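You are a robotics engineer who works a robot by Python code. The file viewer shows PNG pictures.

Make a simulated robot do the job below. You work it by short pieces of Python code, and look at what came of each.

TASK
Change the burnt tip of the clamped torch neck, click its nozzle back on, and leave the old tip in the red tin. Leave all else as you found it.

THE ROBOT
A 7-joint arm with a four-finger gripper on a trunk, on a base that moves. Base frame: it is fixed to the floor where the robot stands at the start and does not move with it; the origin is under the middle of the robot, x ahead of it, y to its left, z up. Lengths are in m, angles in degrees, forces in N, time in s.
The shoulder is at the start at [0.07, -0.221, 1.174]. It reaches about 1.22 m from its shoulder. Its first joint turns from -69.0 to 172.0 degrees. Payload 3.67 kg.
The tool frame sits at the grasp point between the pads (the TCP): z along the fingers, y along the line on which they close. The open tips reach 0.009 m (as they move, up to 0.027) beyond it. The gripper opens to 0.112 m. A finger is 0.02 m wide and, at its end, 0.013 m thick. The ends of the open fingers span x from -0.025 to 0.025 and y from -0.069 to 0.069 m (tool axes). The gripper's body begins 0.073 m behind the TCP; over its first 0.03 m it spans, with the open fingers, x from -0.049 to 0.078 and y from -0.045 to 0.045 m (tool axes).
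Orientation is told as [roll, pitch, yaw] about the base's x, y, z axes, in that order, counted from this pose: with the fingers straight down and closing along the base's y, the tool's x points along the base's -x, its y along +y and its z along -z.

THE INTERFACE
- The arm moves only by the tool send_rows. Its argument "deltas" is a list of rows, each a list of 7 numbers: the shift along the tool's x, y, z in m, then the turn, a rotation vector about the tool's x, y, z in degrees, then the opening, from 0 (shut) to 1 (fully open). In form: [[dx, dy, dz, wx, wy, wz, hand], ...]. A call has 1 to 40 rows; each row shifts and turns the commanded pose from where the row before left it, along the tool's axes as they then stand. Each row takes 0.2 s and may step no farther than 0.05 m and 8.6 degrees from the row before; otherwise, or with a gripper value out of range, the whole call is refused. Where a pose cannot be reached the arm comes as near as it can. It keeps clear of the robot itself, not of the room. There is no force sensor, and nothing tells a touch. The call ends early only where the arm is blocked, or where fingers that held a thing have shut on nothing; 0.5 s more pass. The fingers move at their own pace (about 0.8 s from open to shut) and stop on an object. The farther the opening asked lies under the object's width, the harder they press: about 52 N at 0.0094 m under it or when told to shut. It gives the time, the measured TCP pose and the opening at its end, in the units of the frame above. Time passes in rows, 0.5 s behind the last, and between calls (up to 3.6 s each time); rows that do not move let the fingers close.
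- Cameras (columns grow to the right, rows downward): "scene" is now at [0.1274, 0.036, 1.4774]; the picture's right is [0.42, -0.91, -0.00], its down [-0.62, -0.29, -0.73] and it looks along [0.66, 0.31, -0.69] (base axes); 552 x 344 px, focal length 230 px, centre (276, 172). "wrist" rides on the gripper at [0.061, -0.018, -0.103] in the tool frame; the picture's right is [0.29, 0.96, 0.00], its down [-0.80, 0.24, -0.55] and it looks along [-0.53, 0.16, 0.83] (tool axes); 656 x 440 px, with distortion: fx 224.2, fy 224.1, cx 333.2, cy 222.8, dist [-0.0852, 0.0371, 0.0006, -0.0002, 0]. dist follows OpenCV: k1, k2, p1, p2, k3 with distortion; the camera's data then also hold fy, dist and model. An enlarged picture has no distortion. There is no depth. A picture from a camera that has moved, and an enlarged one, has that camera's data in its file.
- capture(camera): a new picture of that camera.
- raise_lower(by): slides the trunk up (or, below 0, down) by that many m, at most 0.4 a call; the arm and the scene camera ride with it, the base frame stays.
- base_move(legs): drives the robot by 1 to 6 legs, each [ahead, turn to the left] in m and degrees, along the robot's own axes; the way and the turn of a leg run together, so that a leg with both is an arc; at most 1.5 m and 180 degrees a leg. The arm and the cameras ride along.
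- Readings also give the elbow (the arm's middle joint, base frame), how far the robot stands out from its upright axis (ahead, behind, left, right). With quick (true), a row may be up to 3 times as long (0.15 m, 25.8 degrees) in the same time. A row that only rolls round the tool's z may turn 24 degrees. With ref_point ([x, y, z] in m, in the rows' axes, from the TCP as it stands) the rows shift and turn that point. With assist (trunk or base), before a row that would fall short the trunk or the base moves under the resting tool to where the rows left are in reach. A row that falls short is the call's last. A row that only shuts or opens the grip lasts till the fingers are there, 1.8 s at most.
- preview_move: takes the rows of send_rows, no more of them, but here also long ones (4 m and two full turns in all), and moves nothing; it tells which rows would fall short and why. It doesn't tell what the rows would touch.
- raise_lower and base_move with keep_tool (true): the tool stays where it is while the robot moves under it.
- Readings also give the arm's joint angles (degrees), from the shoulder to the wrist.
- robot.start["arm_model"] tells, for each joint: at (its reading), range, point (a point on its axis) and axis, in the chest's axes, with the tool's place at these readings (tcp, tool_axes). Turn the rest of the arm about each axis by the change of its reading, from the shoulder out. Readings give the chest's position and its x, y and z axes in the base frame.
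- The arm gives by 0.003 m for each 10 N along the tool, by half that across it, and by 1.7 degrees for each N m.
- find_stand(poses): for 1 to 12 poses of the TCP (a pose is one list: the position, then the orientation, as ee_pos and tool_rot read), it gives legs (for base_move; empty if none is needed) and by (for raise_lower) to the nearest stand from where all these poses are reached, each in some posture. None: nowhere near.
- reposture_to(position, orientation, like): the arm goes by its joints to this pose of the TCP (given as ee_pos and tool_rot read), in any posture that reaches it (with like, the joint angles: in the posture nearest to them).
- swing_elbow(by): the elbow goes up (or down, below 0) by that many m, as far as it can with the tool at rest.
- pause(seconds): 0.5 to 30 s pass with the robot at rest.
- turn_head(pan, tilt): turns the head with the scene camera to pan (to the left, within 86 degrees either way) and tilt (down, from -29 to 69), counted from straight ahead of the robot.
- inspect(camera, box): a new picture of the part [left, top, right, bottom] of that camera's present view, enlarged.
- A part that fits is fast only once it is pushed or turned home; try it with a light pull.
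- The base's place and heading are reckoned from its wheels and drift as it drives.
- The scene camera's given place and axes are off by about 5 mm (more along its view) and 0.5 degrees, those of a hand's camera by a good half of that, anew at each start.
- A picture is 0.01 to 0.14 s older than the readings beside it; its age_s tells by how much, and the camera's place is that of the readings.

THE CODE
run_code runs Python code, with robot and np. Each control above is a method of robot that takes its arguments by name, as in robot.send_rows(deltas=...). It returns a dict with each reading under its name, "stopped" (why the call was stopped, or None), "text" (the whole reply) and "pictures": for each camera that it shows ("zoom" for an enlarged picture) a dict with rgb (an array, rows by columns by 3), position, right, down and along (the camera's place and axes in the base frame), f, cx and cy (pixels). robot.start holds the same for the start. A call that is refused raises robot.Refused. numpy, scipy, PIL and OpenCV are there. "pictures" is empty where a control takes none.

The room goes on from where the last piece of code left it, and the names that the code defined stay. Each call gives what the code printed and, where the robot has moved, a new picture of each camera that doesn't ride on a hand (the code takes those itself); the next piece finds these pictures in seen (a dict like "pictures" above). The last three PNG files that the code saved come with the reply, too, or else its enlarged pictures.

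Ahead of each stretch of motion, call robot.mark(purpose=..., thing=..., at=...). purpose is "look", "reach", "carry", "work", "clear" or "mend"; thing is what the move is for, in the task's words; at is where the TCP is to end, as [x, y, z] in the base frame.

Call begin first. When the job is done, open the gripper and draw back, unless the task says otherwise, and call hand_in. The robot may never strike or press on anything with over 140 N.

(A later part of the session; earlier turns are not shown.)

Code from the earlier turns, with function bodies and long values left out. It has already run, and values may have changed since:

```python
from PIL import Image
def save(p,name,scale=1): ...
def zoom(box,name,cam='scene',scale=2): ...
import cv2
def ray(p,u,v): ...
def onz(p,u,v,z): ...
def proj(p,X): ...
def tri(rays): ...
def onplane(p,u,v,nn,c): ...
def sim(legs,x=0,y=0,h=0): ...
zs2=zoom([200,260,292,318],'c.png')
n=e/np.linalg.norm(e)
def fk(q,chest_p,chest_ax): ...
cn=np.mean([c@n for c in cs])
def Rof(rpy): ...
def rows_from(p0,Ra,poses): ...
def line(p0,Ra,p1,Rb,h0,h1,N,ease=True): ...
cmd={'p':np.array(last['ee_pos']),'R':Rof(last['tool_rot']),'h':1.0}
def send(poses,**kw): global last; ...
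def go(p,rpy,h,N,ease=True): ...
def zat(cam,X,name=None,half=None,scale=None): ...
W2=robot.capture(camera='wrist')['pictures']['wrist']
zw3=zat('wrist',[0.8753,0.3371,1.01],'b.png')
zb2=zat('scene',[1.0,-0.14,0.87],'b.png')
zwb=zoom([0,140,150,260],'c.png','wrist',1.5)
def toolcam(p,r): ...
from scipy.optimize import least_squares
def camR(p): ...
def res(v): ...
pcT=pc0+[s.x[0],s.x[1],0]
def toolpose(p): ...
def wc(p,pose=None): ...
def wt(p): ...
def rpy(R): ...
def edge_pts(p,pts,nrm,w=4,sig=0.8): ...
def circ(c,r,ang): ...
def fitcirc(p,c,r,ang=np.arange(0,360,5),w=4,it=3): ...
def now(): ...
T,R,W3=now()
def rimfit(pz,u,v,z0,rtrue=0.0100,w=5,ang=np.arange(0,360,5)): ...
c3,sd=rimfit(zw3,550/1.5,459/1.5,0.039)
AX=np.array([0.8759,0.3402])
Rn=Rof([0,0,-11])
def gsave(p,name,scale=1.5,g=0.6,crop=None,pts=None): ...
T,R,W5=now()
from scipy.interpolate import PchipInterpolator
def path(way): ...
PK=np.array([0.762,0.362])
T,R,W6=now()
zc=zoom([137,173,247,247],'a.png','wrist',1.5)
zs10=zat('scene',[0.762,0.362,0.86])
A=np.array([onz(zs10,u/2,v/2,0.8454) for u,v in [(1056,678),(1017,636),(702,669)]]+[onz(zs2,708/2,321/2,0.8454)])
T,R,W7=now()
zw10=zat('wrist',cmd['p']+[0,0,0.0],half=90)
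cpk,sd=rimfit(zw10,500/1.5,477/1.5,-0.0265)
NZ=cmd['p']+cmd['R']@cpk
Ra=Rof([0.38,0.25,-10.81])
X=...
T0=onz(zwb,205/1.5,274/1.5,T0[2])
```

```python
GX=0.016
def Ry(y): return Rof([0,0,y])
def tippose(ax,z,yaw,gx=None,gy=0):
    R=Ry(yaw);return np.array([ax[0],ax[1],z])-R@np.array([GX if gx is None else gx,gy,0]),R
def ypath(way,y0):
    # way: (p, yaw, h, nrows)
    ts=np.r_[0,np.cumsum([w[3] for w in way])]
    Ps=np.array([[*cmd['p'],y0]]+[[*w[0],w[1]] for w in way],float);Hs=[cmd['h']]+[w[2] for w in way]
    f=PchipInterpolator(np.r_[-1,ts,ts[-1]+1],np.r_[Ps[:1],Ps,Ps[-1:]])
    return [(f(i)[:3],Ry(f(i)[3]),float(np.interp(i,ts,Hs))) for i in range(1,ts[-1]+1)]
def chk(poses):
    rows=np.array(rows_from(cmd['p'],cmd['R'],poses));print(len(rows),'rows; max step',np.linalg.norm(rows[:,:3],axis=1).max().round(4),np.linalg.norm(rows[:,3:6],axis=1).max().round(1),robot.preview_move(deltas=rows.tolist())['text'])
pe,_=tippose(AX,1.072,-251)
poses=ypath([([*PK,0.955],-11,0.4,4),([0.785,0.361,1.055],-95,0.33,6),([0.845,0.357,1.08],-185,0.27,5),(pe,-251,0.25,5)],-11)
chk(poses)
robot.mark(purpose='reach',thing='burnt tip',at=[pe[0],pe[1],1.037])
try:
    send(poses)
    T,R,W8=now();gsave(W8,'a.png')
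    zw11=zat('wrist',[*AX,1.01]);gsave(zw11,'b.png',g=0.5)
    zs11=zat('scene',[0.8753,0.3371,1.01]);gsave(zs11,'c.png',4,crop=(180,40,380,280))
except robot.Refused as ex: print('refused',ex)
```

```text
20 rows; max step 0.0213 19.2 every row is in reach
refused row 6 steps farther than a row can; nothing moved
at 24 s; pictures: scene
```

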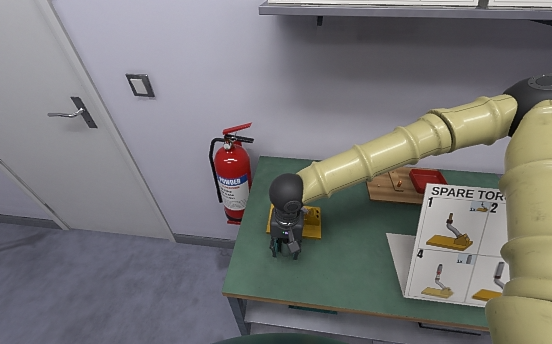

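```python
def ypath(way,y0,y1,a=0,b=None):
    # way: (p, h, nrows); yaw runs evenly from row a to row b, eased at both ends
    ts=np.r_[0,np.cumsum([w[2] for w in way])];N=ts[-1];b=N if b is None else b
    Ps=np.array([cmd['p']]+[w[0] for w in way],float);Hs=[cmd['h']]+[w[1] for w in way]
    f=PchipInterpolator(np.r_[-1,ts,N+1],np.r_[Ps[:1],Ps,Ps[-1:]])
    w=np.zeros(N);w[a:b]=1
    if b-a>3: w[a]=w[b-1]=0.5
    ys=y0+(y1-y0)*np.cumsum(w)/w.sum()
    return [(f(i),Ry(ys[i-1]),float(np.interp(i,ts,Hs))) for i in range(1,N+1)]
poses=ypath([([*PK,0.955],0.4,7),([0.785,0.361,1.055],0.33,9),([0.840,0.357,1.08],0.27,7),(pe,0.25,7)],-11,-251)
chk(poses)
send(poses)
T,R,W8=now();gsave(W8,'a.png')
zw11=zat('wrist',[*AX,1.01]);gsave(zw11,'b.png',g=0.5)
zs11=zat('scene',[0.8753,0.3371,1.01]);gsave(zs11,'c.png',4,crop=(180,40,380,280))
```

```text
30 rows; max step 0.0133 8.3 every row is in reach
stopped: None | t 30.0 ee [0.8706, 0.3558, 1.0735] rot [-0.1, 0.1, 109.0] gap 0.0293 | err mm [-0.1  0.5  1.5]
  q [135.9, 29.4, 52.1, 120.7, 120.9, 63.5, 139.8] elbow [0.6818, -0.039, 1.4901] n 0.676 chest [0.2838, 0.4234, 1.1737] base [0.2815, 0.4243, -1.6]
camTCP [0.8699 0.3546 1.0735] [-1.3000e-01  1.0000e-01  1.0891e+02] | minus cmd mm [-0.84 -0.7   1.55] deg [-0.05 -0.16 -0.09]
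at 30 s; pictures: scene, a.png, b.png, c.png
```

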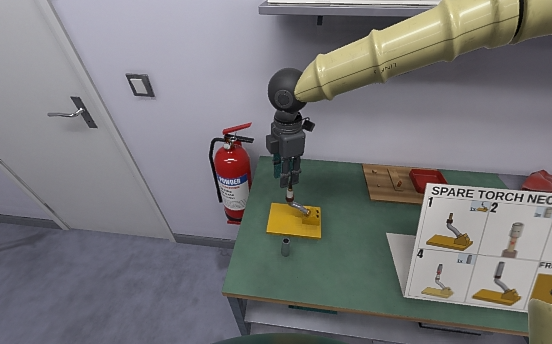

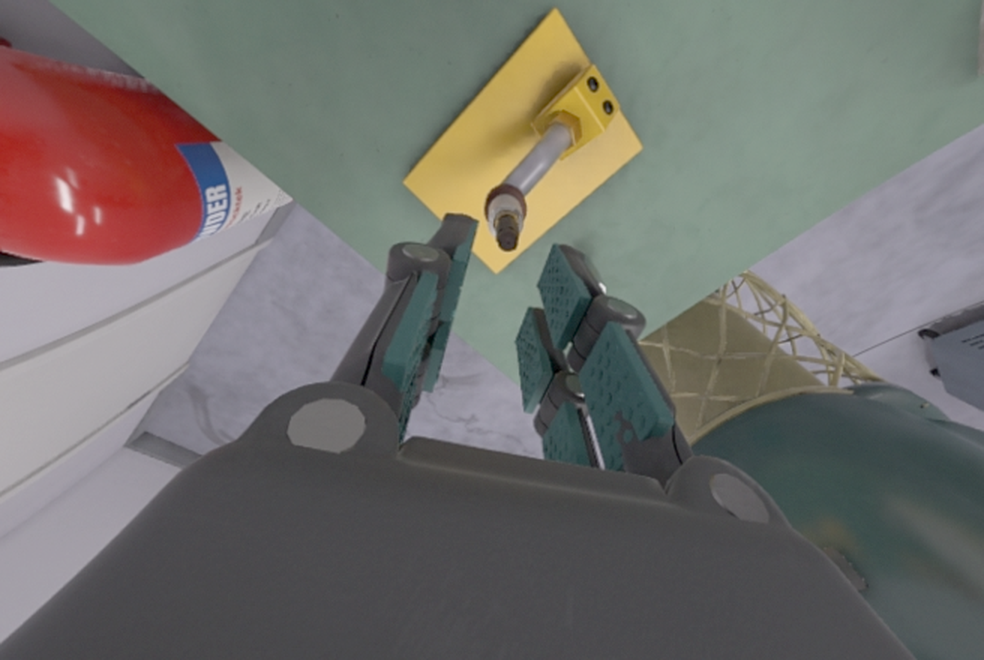

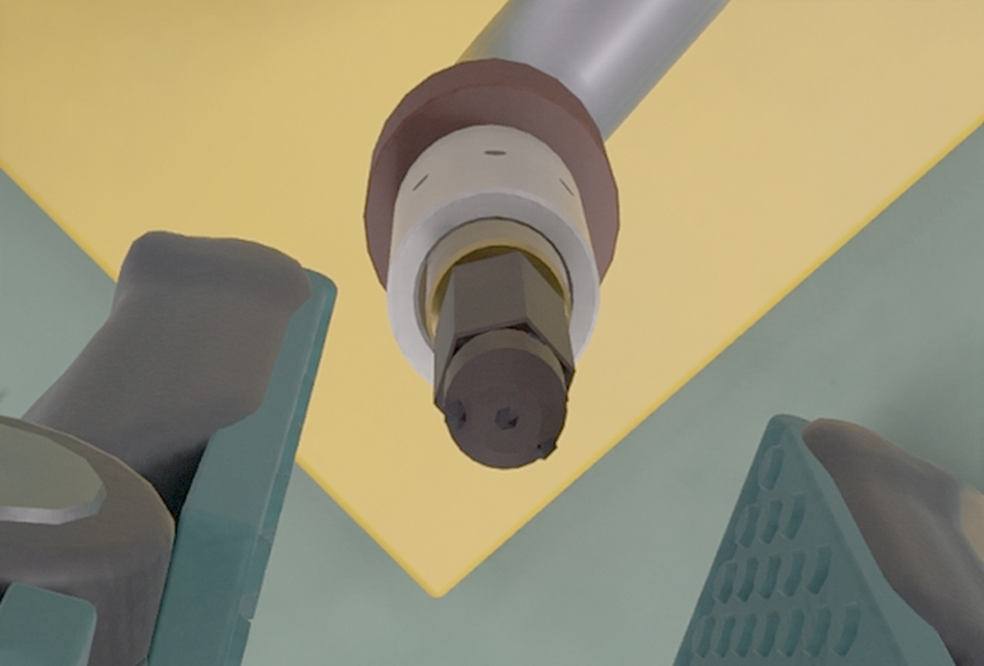

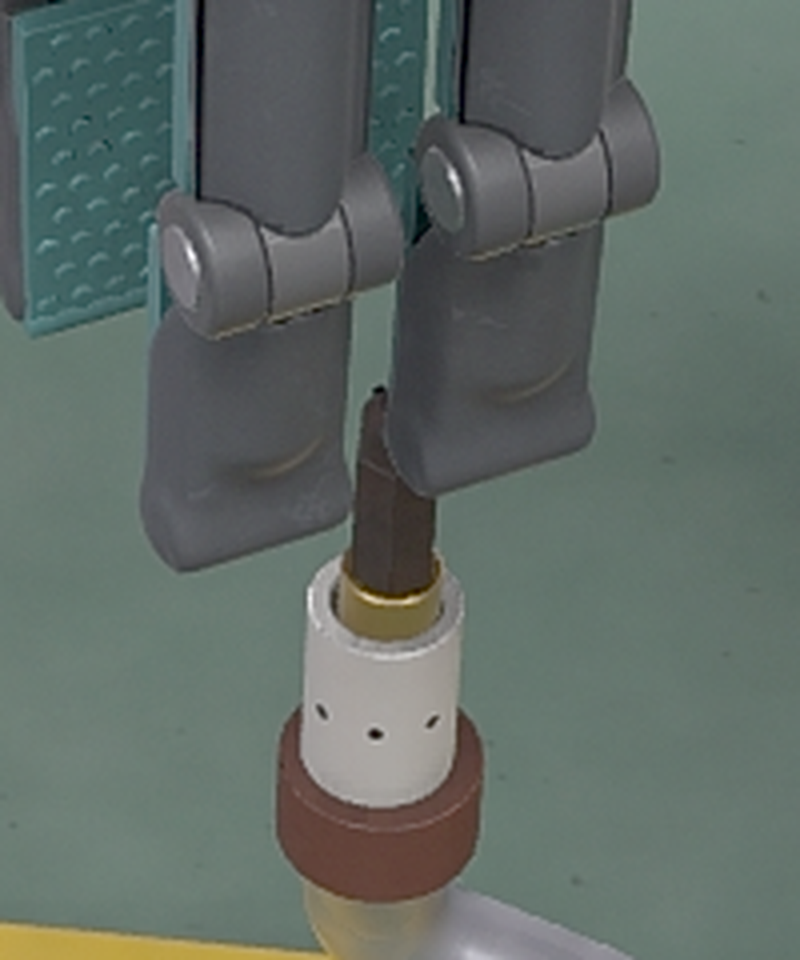

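```python
p=wt(zw11)
for z in (0.037,0.038,0.039,0.040): print(z,onz(p,506/1.5,419/1.5,z))
print('nose r from zw3',fitcirc(wt(zw3),c3+[0,0,0.008],0.0047,ang=np.r_[np.arange(70,130,4),np.arange(160,260,4)],w=3),c3)
gsave(zw11,'a.png',4,0.5,crop=(220,80,440,330))
ax=onz(p,506/1.5,419/1.5,0.039)
for nm,(u,v),r0,ang in [('collar top',(493,205),0.013,np.arange(-120,90,4)),('diffuser top',(493,298),0.0095,np.arange(-150,100,4))]:
    X=tri([ray(p,u/1.5,v/1.5),(ax,np.array([0,0,1.]))])[0];print(nm,X,fitcirc(p,X,r0,ang=ang))
print([onplane(zs11,180+u/4,40+v/4,n,cn) for u,v in [(381,760),(386,603),(390,566)]])
```

```text
0.037 [ 0.01615505 -0.00079476  0.037     ]
0.038 [ 0.01584622 -0.00067245  0.038     ]
0.039 [ 0.01553739 -0.00055013  0.039     ]
0.04 [ 0.01522855 -0.00042782  0.04      ]
nose r from zw3 (array([0.00266213, 0.00404117, 0.04665538]), np.float64(0.00461554124730699), np.float64(0.049969303033407894)) [0.00266238 0.00412545 0.03865538]
collar top [ 0.01558312 -0.00043638  0.10625392] (array([ 0.01650617, -0.00088283,  0.10625392]), np.float64(0.012712727739433962), np.float64(0.19599346996415917))
diffuser top [ 0.01546972 -0.00072502  0.07168812] (array([ 0.01535744, -0.00085508,  0.07168812]), np.float64(0.009369867307064973), np.float64(0.07268590052302244))
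[array([0.8752793 , 0.33714069, 0.96802699]), array([0.875383  , 0.33764922, 0.99611648]), array([0.87533919, 0.33743436, 1.00255606])]
at 30 s; pictures: a.png
```

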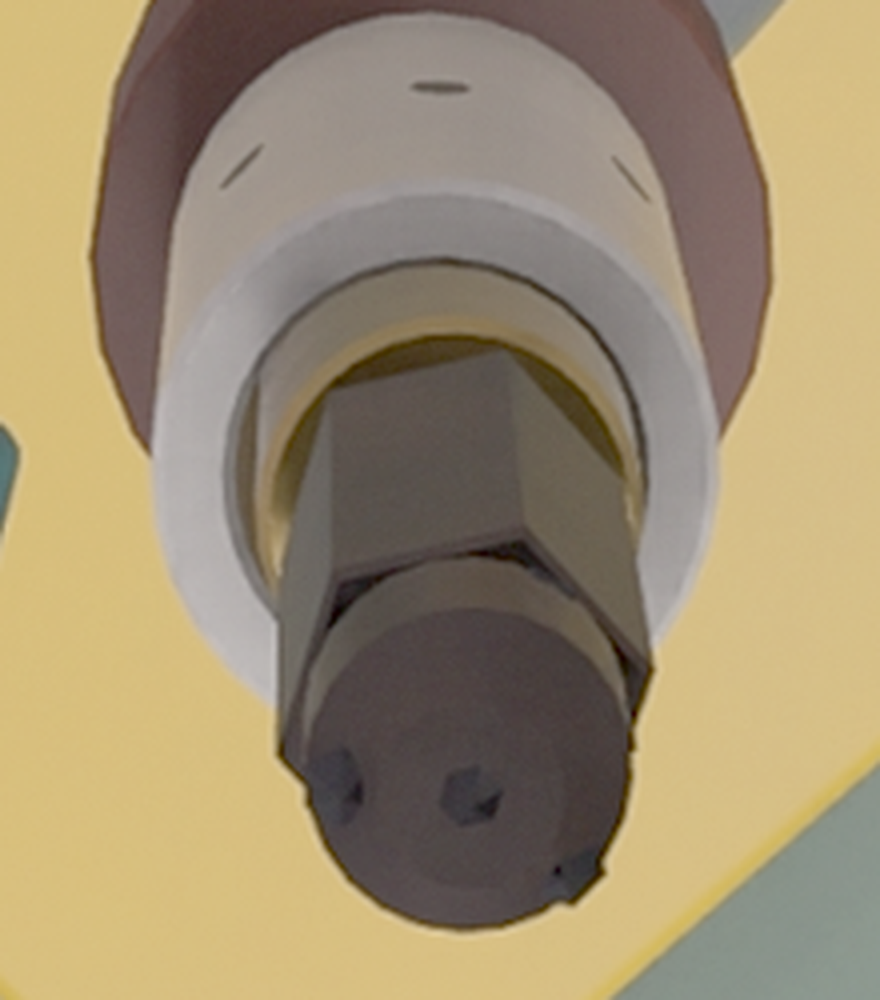

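```python
def hexfit(p,tops,bots,c0,Rh=0.00572,L=None):
    # tops/bots: list of (k,u,v): corner number k at angle phi+60k
    def f(v):
        o=[]
        for lst,z in ((tops,v[2]),(bots,v[2]+(v[4] if L is None else L))):
            for k,u,w in lst:
                a=v[3]+np.radians(60*k);o+=list(proj(p,[v[0]+Rh*np.cos(a),v[1]+Rh*np.sin(a),z])-[u,w])
        return np.r_[o,(v[4]-0.02)*1]
    s=least_squares(f,[*c0,0,0.02],x_scale='jac');return np.round(s.x[:3],5),round(np.degrees(s.x[3]),1),round(s.x[4],4),np.round(np.abs(s.fun).max(),2)
cv=lambda k,u,v:(k,220+u/4,80+v/4)
print(hexfit(p,[cv(-2,278,757),cv(-1,335,572),cv(0,523,524),cv(1,652,667)],[cv(-1,329,392),cv(0,506,348),cv(1,626,485)],[0.0155,0,0.047]))
print('nose',fitcirc(p,onz(p,220+468/4,80+768/4,0.041),0.0046,ang=np.r_[np.arange(90,115,3),np.arange(150,230,3),np.arange(-70,40,4)],w=2))
print('diff inner',fitcirc(p,[0.01536,-0.00085,0.0717],0.0071,ang=np.arange(-140,80,4),w=2))
print('holder top',fitcirc(p,onz(p,220+446/4,80+508/4,0.066),0.0056,ang=np.arange(-90,60,4),w=2))
```

```text
(array([ 1.456e-02, -9.000e-05,  4.992e-02]), np.float64(-0.1), np.float64(0.0198), np.float64(0.85))
nose (array([ 0.01558653, -0.00051135,  0.041     ]), np.float64(0.00460478499323245), np.float64(0.0437661984984493))
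diff inner (array([ 0.01527398, -0.00081389,  0.0717    ]), np.float64(0.007041050603539159), np.float64(0.017617623861601588))
holder top (array([ 0.01563665, -0.00055021,  0.066     ]), np.float64(0.005759381942946713), np.float64(0.014272657892005861))
at 30 s; pictures: none, as the robot has not moved
```

```python
AXt=AX+(Ry(-251)@np.array([-0.0005,-0.0005,0]))[:2]
pe,Re=tippose(AXt,1.037,-251)
go(pe,Re,0.18,4)
T,R,W9=now()
zw12=zat('wrist',[*AX,1.02]);gsave(zw12,'b.png',g=0.5)
zs12=zat('scene',[0.8753,0.3371,1.01]);gsave(zs12,'c.png',4,crop=(180,40,380,280))
```

```text
stopped: None | t 31.1 ee [0.8696, 0.3559, 1.039] rot [0.1, 0.1, 108.9] gap 0.0198 | err mm [-1.4 -0.1  2. ]
  q [133.9, 28.5, 50.2, 121.5, 118.3, 60.5, 141.2] elbow [0.6949, -0.0339, 1.4828] n 0.688 chest [0.2837, 0.4235, 1.1737] base [0.2815, 0.4243, -1.6]
camTCP [0.8711 0.3558 1.0388] [-4.0000e-02  2.0000e-02  1.0896e+02] | minus cmd mm [ 0.1  -0.2   1.76] deg [-0.01 -0.05 -0.04]
at 31 s; pictures: scene, b.png, c.png
```

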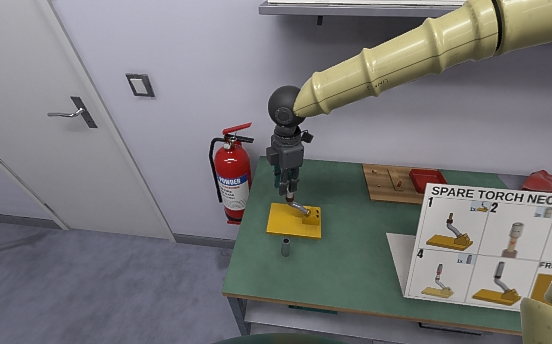

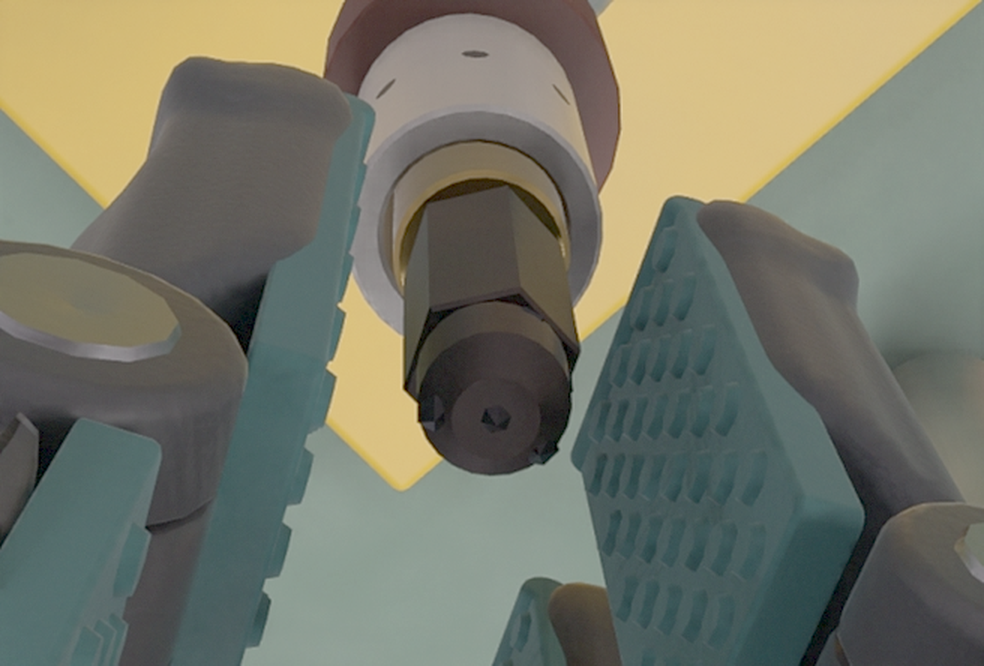

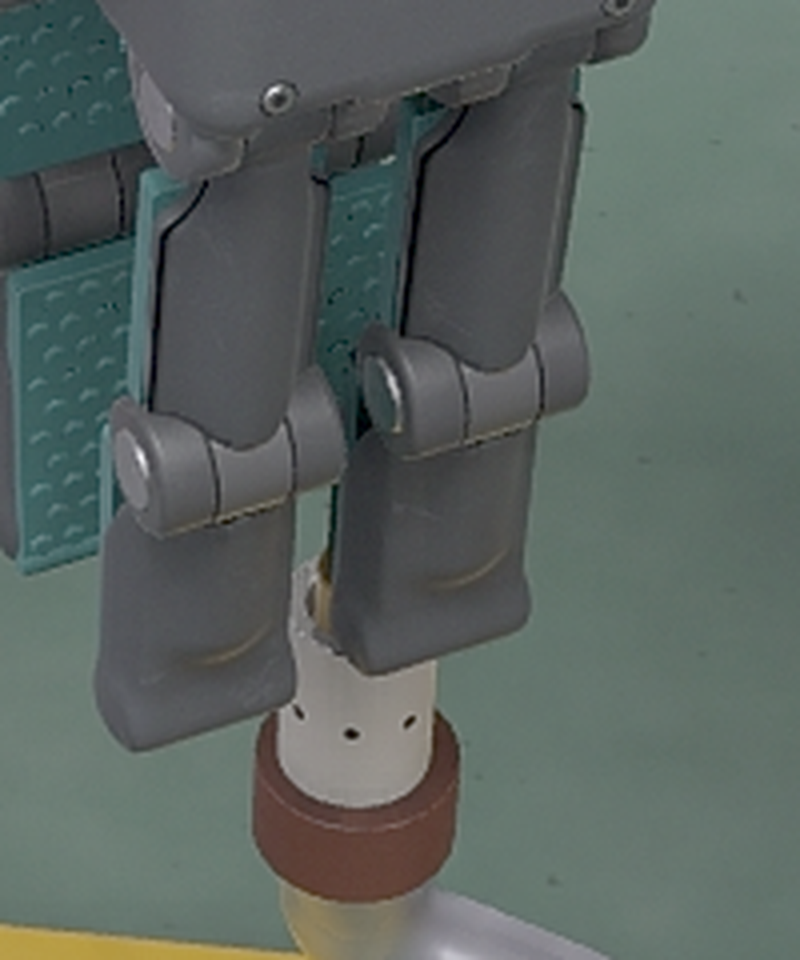

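```python
p=wt(zw12)
hv=lambda k,u,v:(k,u/1.5,v/1.5)
print(hexfit(p,[hv(-2,404,386),hv(-1,431,307),hv(0,521,288),hv(1,581,348)],[hv(-1,429,206),hv(0,510,185),hv(1,565,247)],[0.0155,0,0.013]))
def cfit(p,u,v,z,r,ang,w=3):
    c,rr,sd=fitcirc(p,onz(p,u,v,z),r,ang=ang,w=w,it=4);return c,rr,sd
A=[('nose',(495,403),0.0065,0.0046,np.r_[np.arange(60,105,3),np.arange(150,230,3),np.arange(-70,40,4)],0.041,0.004605),
   ('holder',(483,258),0.0315,0.00576,np.arange(-80,50,4),0.066,0.005759),
   ('dif in',(476,230),0.0372,0.00704,np.arange(-140,70,4),0.0717,0.007041),
   ('dif out',(476,230),0.0372,0.0094,np.r_[np.arange(-150,-115,3),np.arange(-60,100,4)],0.07169,0.00937)]
for nm,(u,v),z,r,ang,z1,r1 in A:
    c,rr,sd=cfit(p,u/1.5,v/1.5,z,r,ang)
    k1=(z1-pcT[2])/r1;k2=(z-pcT[2])/rr
    print(nm,np.round(c,5),round(rr,6),round(sd,3),'true r if dz=35mm',round(0.035/(k1-k2),5))
print(onz(p,495.5/1.5,419/1.5,0.0045))
```

```text
(array([0.01456, 0.00066, 0.01424]), np.float64(0.3), np.float64(0.0194), np.float64(1.76))
nose [0.01537 0.00025 0.0065 ] 0.004615 0.028 true r if dz=35mm 0.00464
holder [0.01548 0.00014 0.0315 ] 0.005774 0.011 true r if dz=35mm 0.00579
dif in [ 0.01515 -0.0003   0.0372 ] 0.00693 0.067 true r if dz=35mm 0.00764
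dif out [ 0.01527 -0.00019  0.0372 ] 0.009356 0.071 true r if dz=35mm 0.00957
[0.01536078 0.00022938 0.0045    ]
at 31 s; pictures: none, as the robot has not moved
```

```python
GX=0.0153
AXt=(cmd['p']+cmd['R']@np.array([0.0153,0.0002,0]))[:2];print(AXt)
pe,Re=tippose(AXt,1.037,-251)
send([(pe,Re,0.08),(pe,Re,0.0)])
now();zw13=zat('wrist',[*AX,1.02]);gsave(zw13,'a.png',g=0.5)
def screw(y0,y1,z0,z1,h=0.0,ax0=None,ax1=None,step=8.5,gy=0):
    N=int(np.ceil(abs(y1-y0)/step));ax0=AXt if ax0 is None else ax0;ax1=ax0 if ax1 is None else ax1
    return [(*tippose(ax0+(ax1-ax0)*i/N,z0+(z1-z0)*i/N,y0+(y1-y0)*i/N,gy=gy),h) for i in range(1,N+1)]
robot.mark(purpose='work',thing='burnt tip',at=list(tippose(AXt,1.037,-191)[0]))
send(screw(-251,-191,1.037,1.0373))
T,R,W10=now()
zw14=zat('wrist',[*AX,1.02]);gsave(zw14,'b.png',g=0.5)
zs14=zat('scene',[0.8753,0.3371,1.01]);gsave(zs14,'c.png',4,crop=(180,40,380,280))
```

```text
[0.87579297 0.34143229]
stopped: None | t 32.1 ee [0.8695, 0.3556, 1.0388] rot [0.1, 0.1, 108.9] gap 0.0112 | err mm [-1.3 -0.3  1.8]
  q [133.9, 28.4, 50.2, 121.5, 118.3, 60.5, 141.2] elbow [0.6949, -0.0339, 1.4828] n 0.688 chest [0.2837, 0.4234, 1.1737] base [0.2815, 0.4243, -1.6]
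camTCP [0.8709 0.3554 1.0385] [-0.0000e+00  4.0000e-02  1.0902e+02] | minus cmd mm [ 0.08 -0.51  1.46] deg [-0.03 -0.02  0.02]
stopped: None | t 34.2 ee [0.8611, 0.344, 1.0399] rot [0.1, 0.4, 168.9] gap 0.0112 | err mm [ 0.3 -0.4  2.6]
  q [127.8, 34.2, 57.7, 123.4, 112.0, 67.3, 85.4] elbow [0.7046, -0.0764, 1.4347] n 0.706 chest [0.2842, 0.4222, 1.175] base [0.2815, 0.4243, -1.6]
camTCP [0.8602 0.3438 1.0381] [2.0000e-02 2.8000e-01 1.6895e+02] | minus cmd mm [-0.56 -0.59  0.81] deg [-0.08 -0.27 -0.05]
at 34 s; pictures: scene, a.png, b.png, c.png
```

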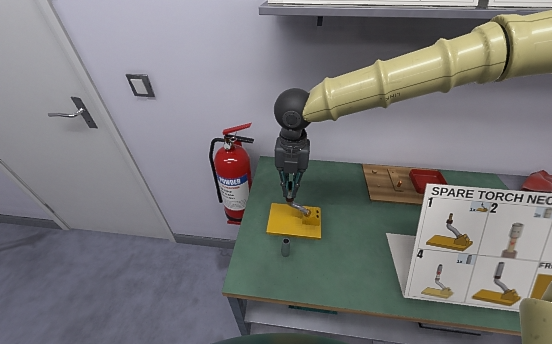

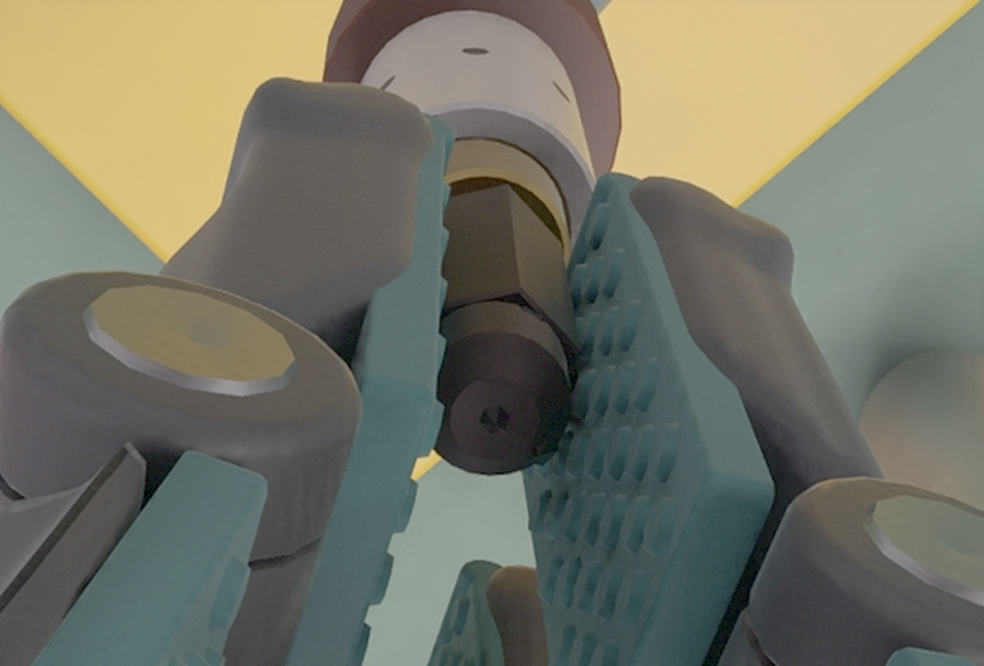

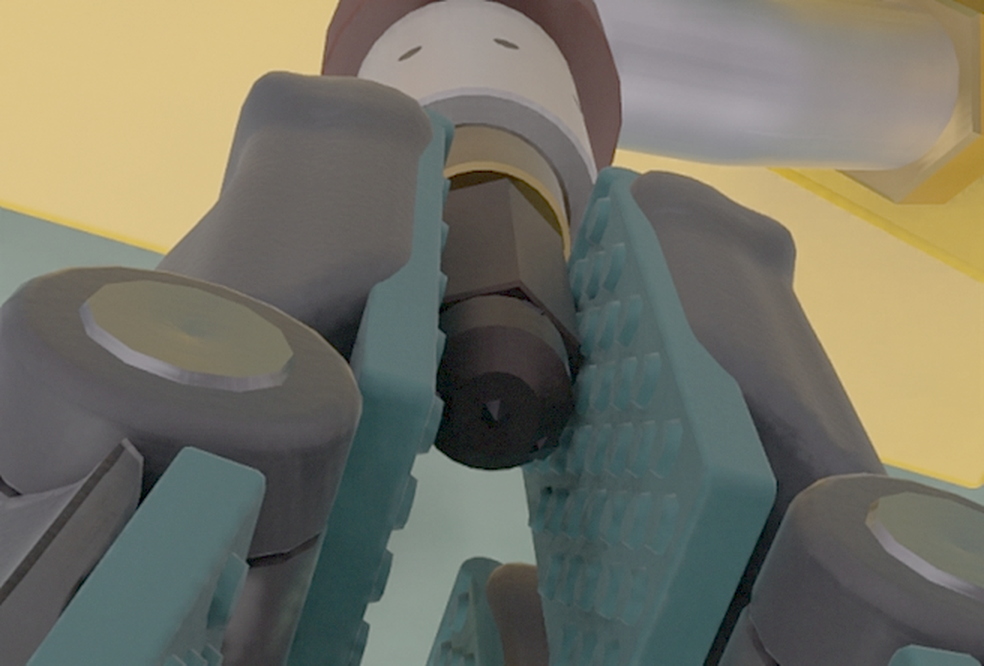

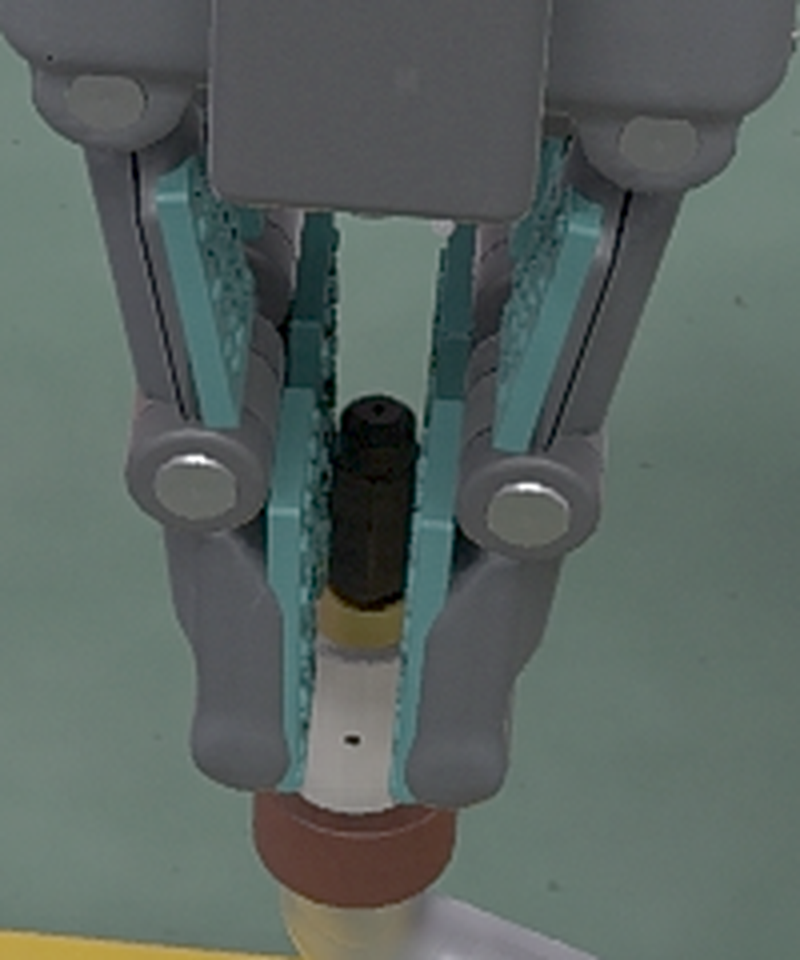

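```python
def sidebyside(ps,X,name,half=60,sc=5,g=0.45):
    ims=[]
    for pz in ps:
        u,v=proj(wt(pz),X);k=pz['f']/1311.2
        M=np.array([[k/sc,0,u-half*k-.5],[0,k/sc,v-half*k-.5]])
        im=cv2.warpAffine(pz['rgb'],M,(2*half*sc,2*half*sc),flags=cv2.INTER_CUBIC|cv2.WARP_INVERSE_MAP)
        ims.append((255*(im/255.)**g).astype(np.uint8))
    Image.fromarray(np.hstack(ims)).save(name)
sidebyside([zw13,zw14],[0.019,0,0.03],'a.png',half=50,sc=7)
sidebyside([zw13,zw14],[0.0165,0,0.008],'b.png',half=70,sc=5,g=0.35)
for pz in (zw13,zw14):
    print(fitcirc(wt(pz),[0.01548,0.00014,0.0315],0.00577,ang=np.arange(-40,50,3),w=2),fitcirc(wt(pz),[0.01537,0.0002,0.0065],0.0046,ang=np.r_[np.arange(150,215,3),np.arange(-60,40,4)],w=2))
```

```text
(array([0.0137145 , 0.00041053, 0.0315    ]), np.float64(0.007234136897906437), np.float64(0.12090533353774421)) (array([1.49682354e-02, 2.94478495e-05, 6.50000000e-03]), np.float64(0.004634607537231508), np.float64(0.03243632527497303))
(array([0.01411894, 0.00014915, 0.0315    ]), np.float64(0.006834365683006804), np.float64(0.1141495141209011)) (array([1.50978664e-02, 1.32845851e-05, 6.50000000e-03]), np.float64(0.004628655062708666), np.float64(0.03994031239476575))
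at 34 s; pictures: a.png, b.png
```

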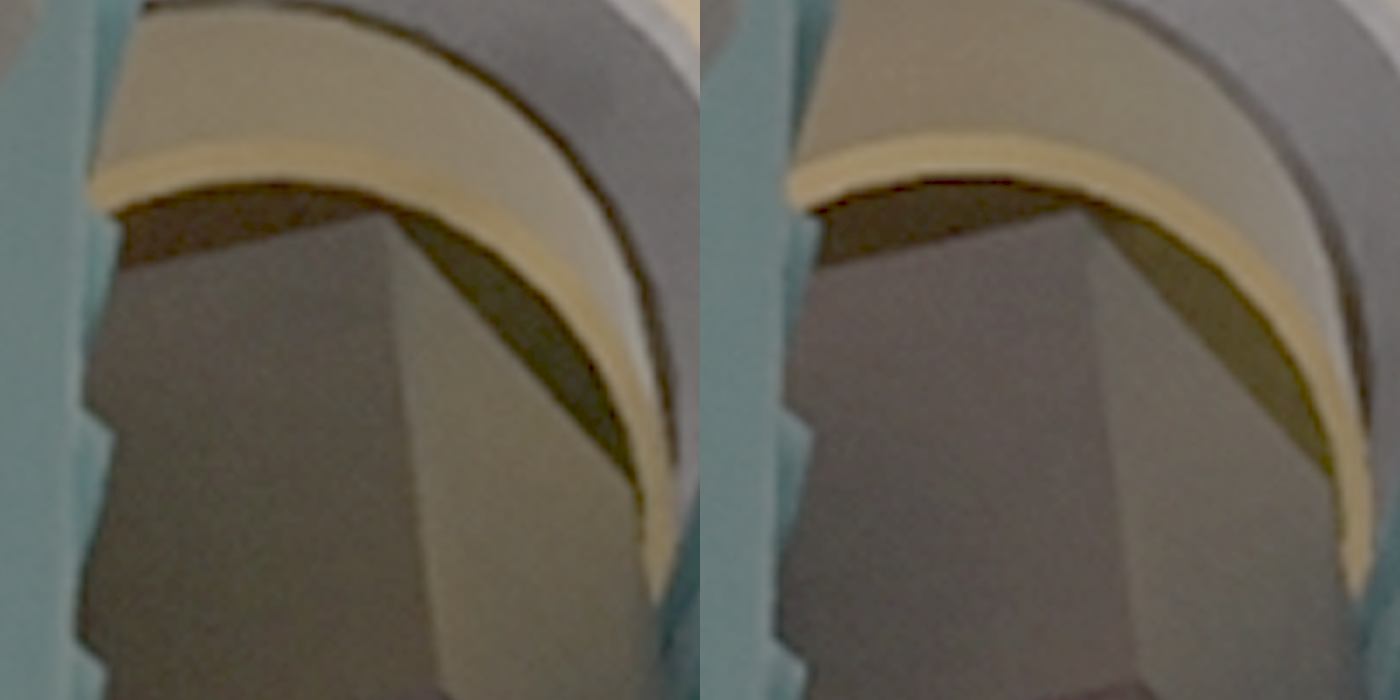

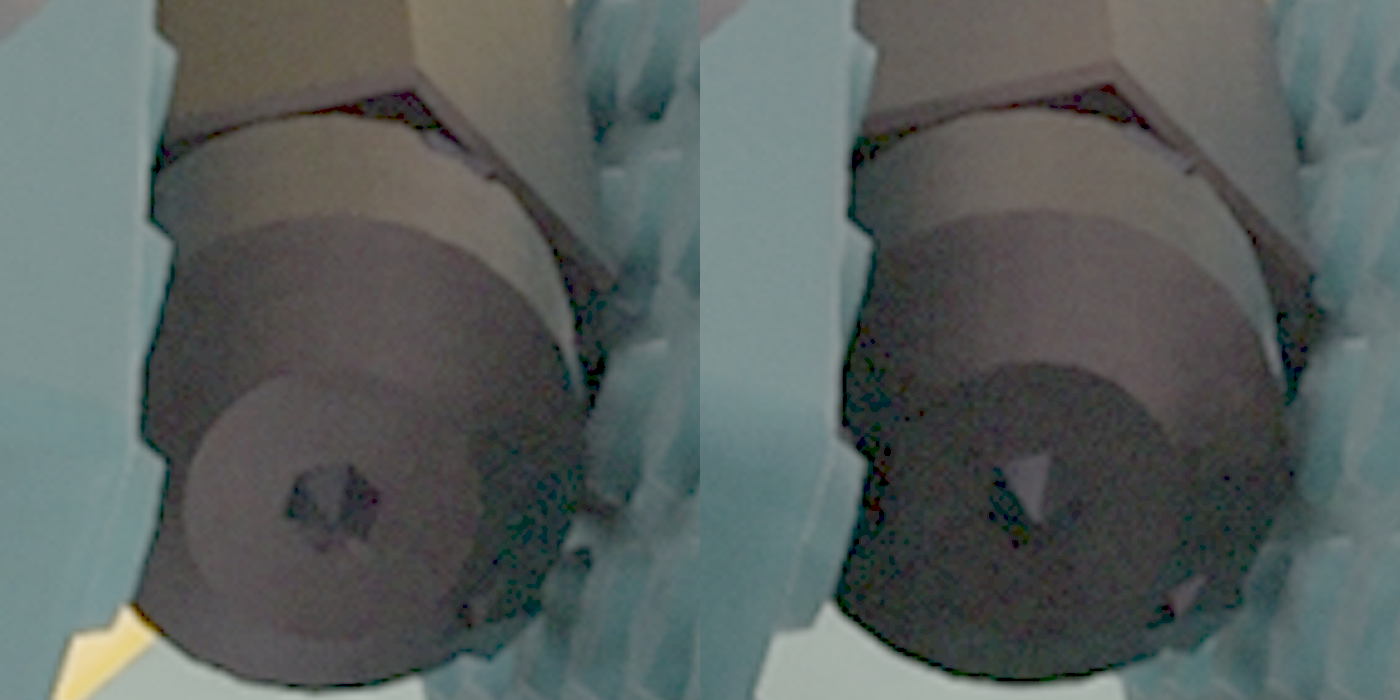

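```python
pe,Re=tippose(AXt,1.0413,-191)
go(pe,Re,0,2,ease=False)
T,R,W11=now()
zw15=zat('wrist',[*AX,1.022])
zs15=zat('scene',[0.8753,0.3371,1.01]);gsave(zs15,'c.png',4,crop=(180,40,380,280))
sidebyside([zw14,zw15],[0.017,0,0.022],'a.png',half=140,sc=3)
```

```text
stopped: None | t 34.8 ee [0.8611, 0.3439, 1.0399] rot [0.0, 0.3, 168.9] gap 0.0112 | err mm [ 0.3 -0.5 -1.4]
  q [127.9, 34.3, 57.8, 123.5, 112.2, 67.2, 85.3] elbow [0.7047, -0.0759, 1.4321] n 0.706 chest [0.2839, 0.4242, 1.1742] base [0.2815, 0.4243, -1.6]
camTCP [0.8603 0.3437 1.0381] [-3.0000e-02  1.8000e-01  1.6896e+02] | minus cmd mm [-0.52 -0.66 -3.2 ] deg [-0.   -0.18 -0.04]
at 35 s; pictures: scene, c.png, a.png
```

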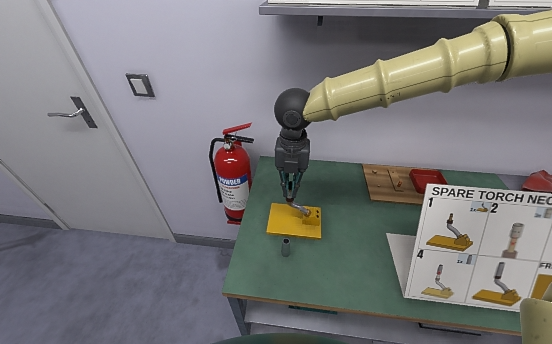

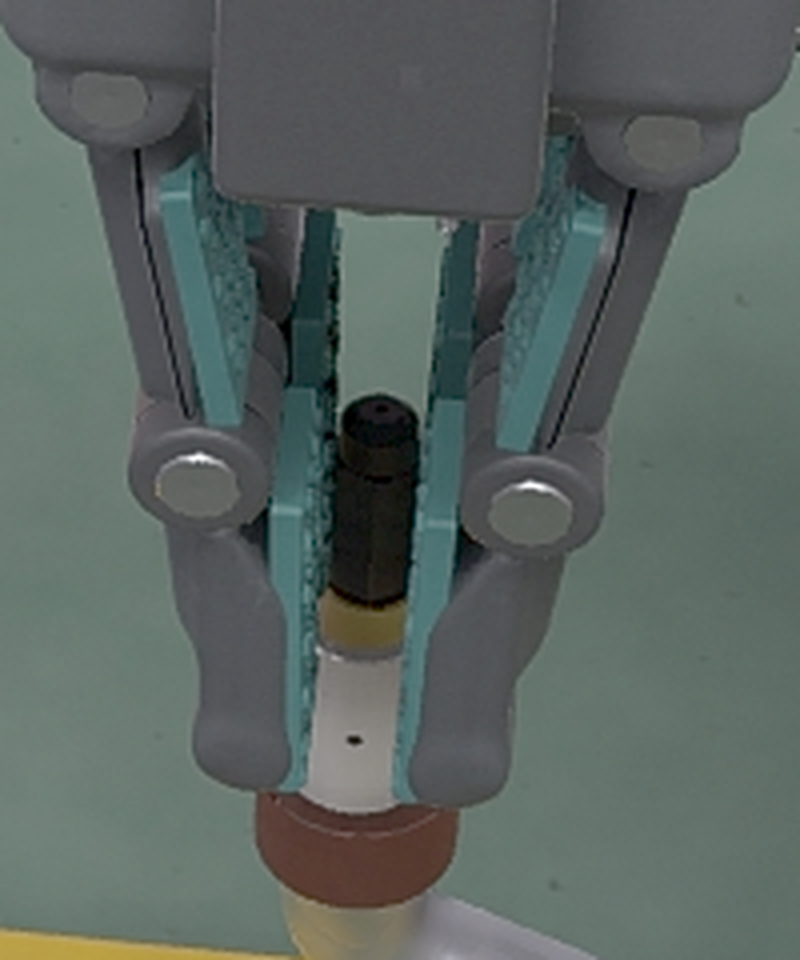

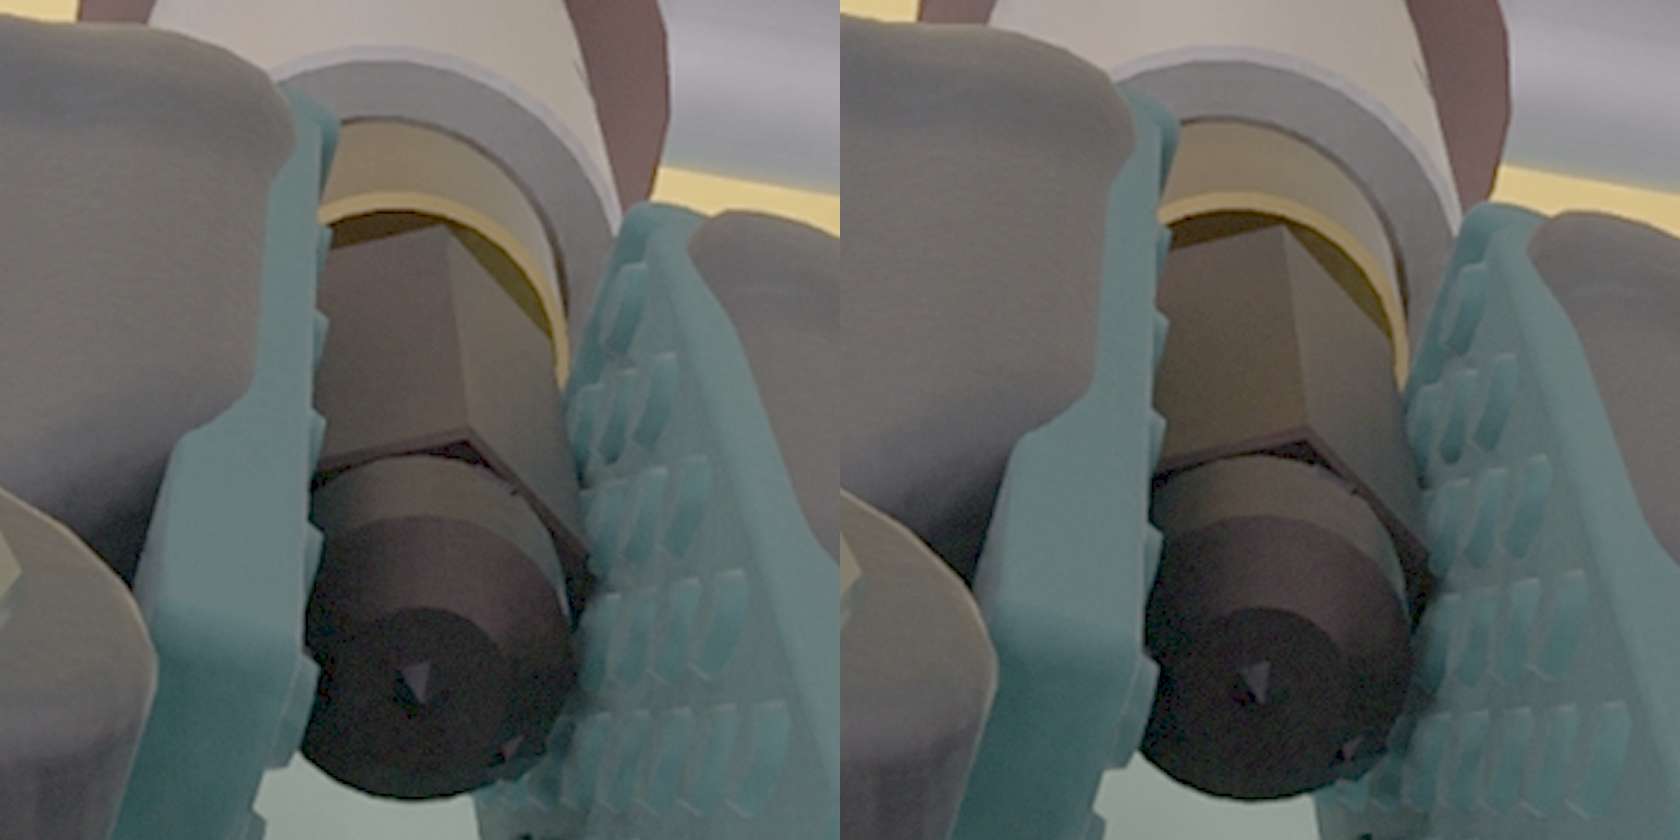

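```python
robot.mark(purpose='work',thing='burnt tip',at=list(tippose(AXt,1.040,-149)[0]))
send(screw(-191,-149,1.0413,1.0403))
T,R,W11=now()
zw16=zat('wrist',[*AX,1.022])
zs16=zat('scene',[0.8753,0.3371,1.01]);gsave(zs16,'c.png',4,crop=(180,40,380,280))
sidebyside([zw15,zw16],[0.017,0,0.022],'a.png',half=140,sc=3)
```

```text
stopped: None | t 36.2 ee [0.8617, 0.3347, 1.0375] rot [0.2, -0.2, -149.4] gap 0.0112 | err mm [-1.   1.1 -2.8]
  q [124.1, 37.1, 62.0, 123.4, 110.0, 71.6, 44.1] elbow [0.7038, -0.1003, 1.4044] n 0.71 chest [0.2829, 0.4229, 1.1741] base [0.2815, 0.4243, -1.6]
camTCP [0.8607 0.3333 1.0374] [   0.17   -0.33 -149.38] | minus cmd mm [-2.  -0.3 -2.9] deg [-0.31  0.19 -0.38]
at 36 s; pictures: scene, c.png, a.png
```

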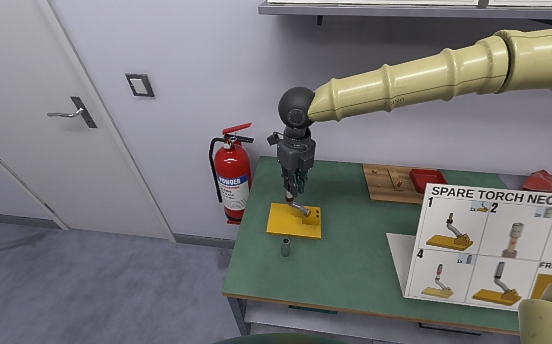

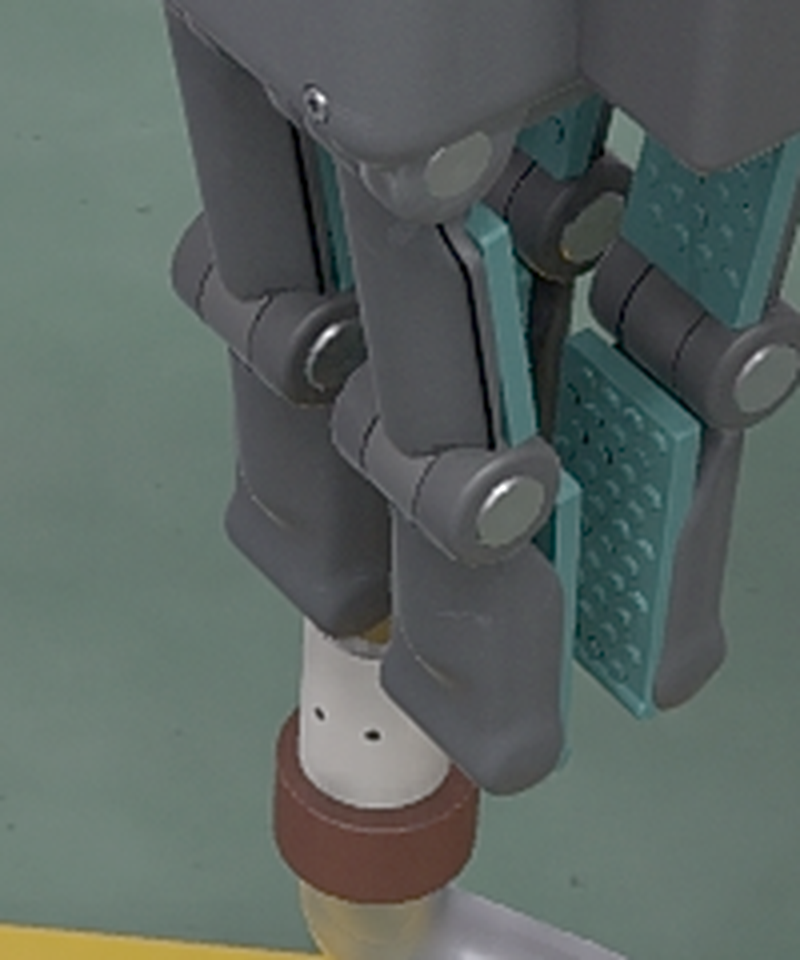

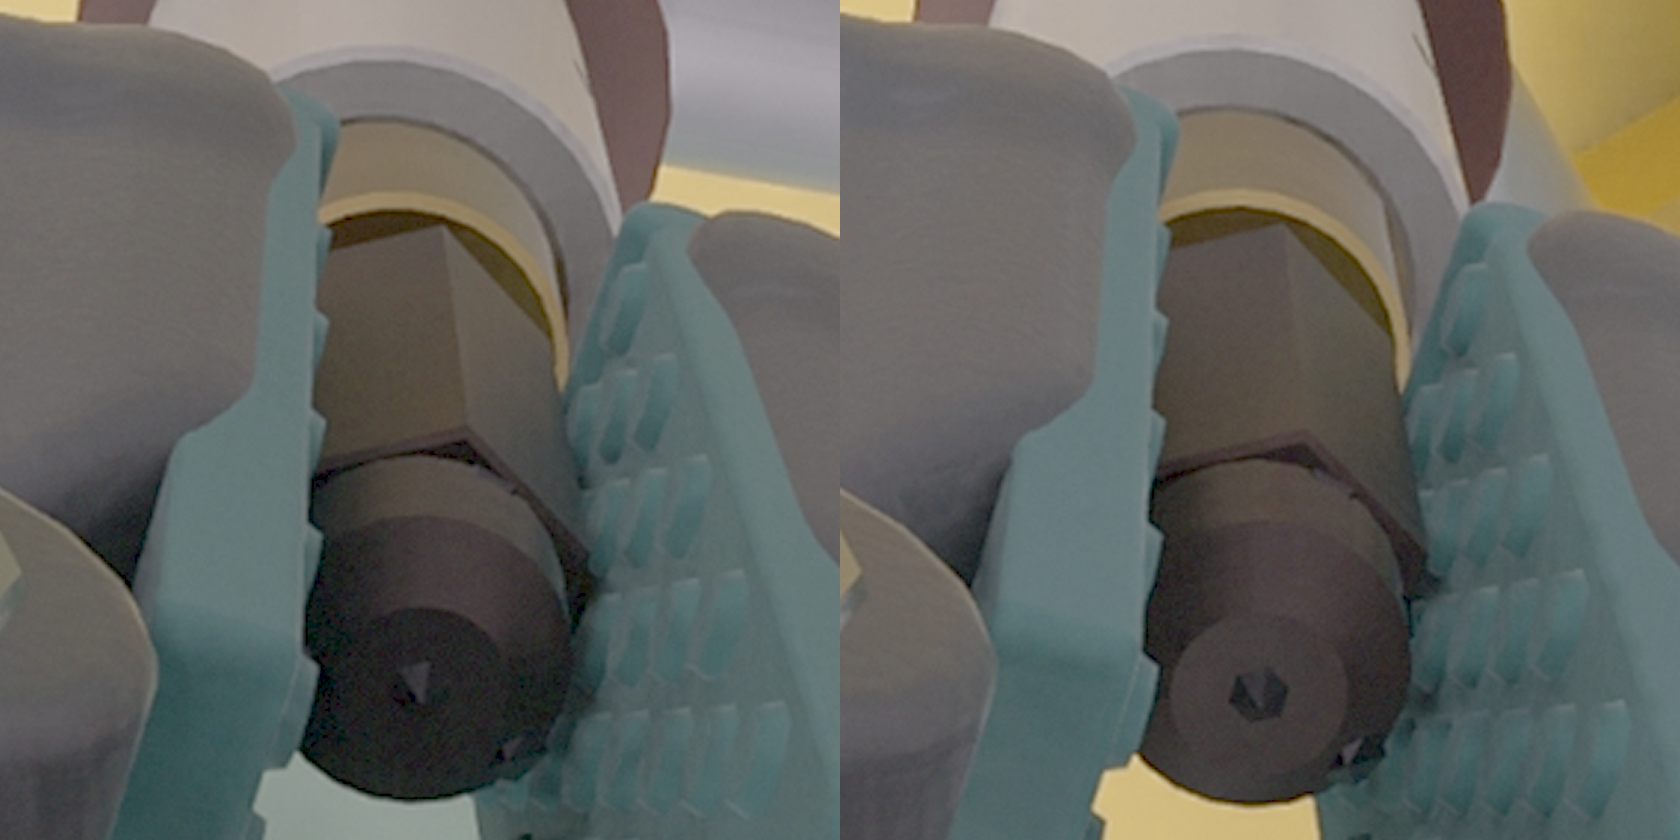

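```python
def seat(pz):
    # row of the holder's rim and of the hexagon's lower edges, turned into axial mm
    p=wt(pz);out=[]
    a=np.arange(-35,0,3);P=proj(p,circ([0.0152,0.0001,0.0322],0.00577,a));E,_=edge_pts(p,P,np.tile([0,1.],(len(P),1)),4)
    zs=[]
    for u,v in E:
        f=lambda z:np.hypot(*(onz(p,u,v,z[0])[:2]-[0.0152,0.0001]))-0.00577
        zs.append(least_squares(lambda z:f(z)*1e4,[0.032],x_scale=1e-3).x[0])
    return round(np.median(zs)*1000,2)
print([seat(z) for z in (zw13,zw14,zw15,zw16)])
robot.mark(purpose='work',thing='burnt tip',at=list(tippose(AXt,1.041,-56)[0]))
send(screw(-149,-56,1.0403,1.0407))
T,R,W11=now()
zw17=zat('wrist',[*AX,1.022]);print(seat(zw17))
zs17=zat('scene',[0.8753,0.3371,1.01]);gsave(zs17,'c.png',4,crop=(180,40,380,280))
sidebyside([zw16,zw17],[0.017,0,0.022],'a.png',half=140,sc=3)
```

```text
[np.float64(31.45), np.float64(31.74), np.float64(31.7), np.float64(32.03)]
stopped: None | t 38.7 ee [0.8835, 0.3286, 1.0395] rot [0.1, -0.5, -56.2] gap 0.0112 | err mm [-0.8 -0.1 -1.2]
  q [116.1, 39.6, 70.7, 121.0, 105.6, 78.6, -49.0] elbow [0.7244, -0.1141, 1.3449] n 0.733 chest [0.2829, 0.423, 1.1739] base [0.2815, 0.4243, -1.6]
camTCP [0.8824 0.3283 1.0386] [  0.1   -0.59 -56.23] | minus cmd mm [-1.98 -0.46 -2.14] deg [-0.43 -0.41 -0.23]
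32.45
at 39 s; pictures: scene, c.png, a.png
```

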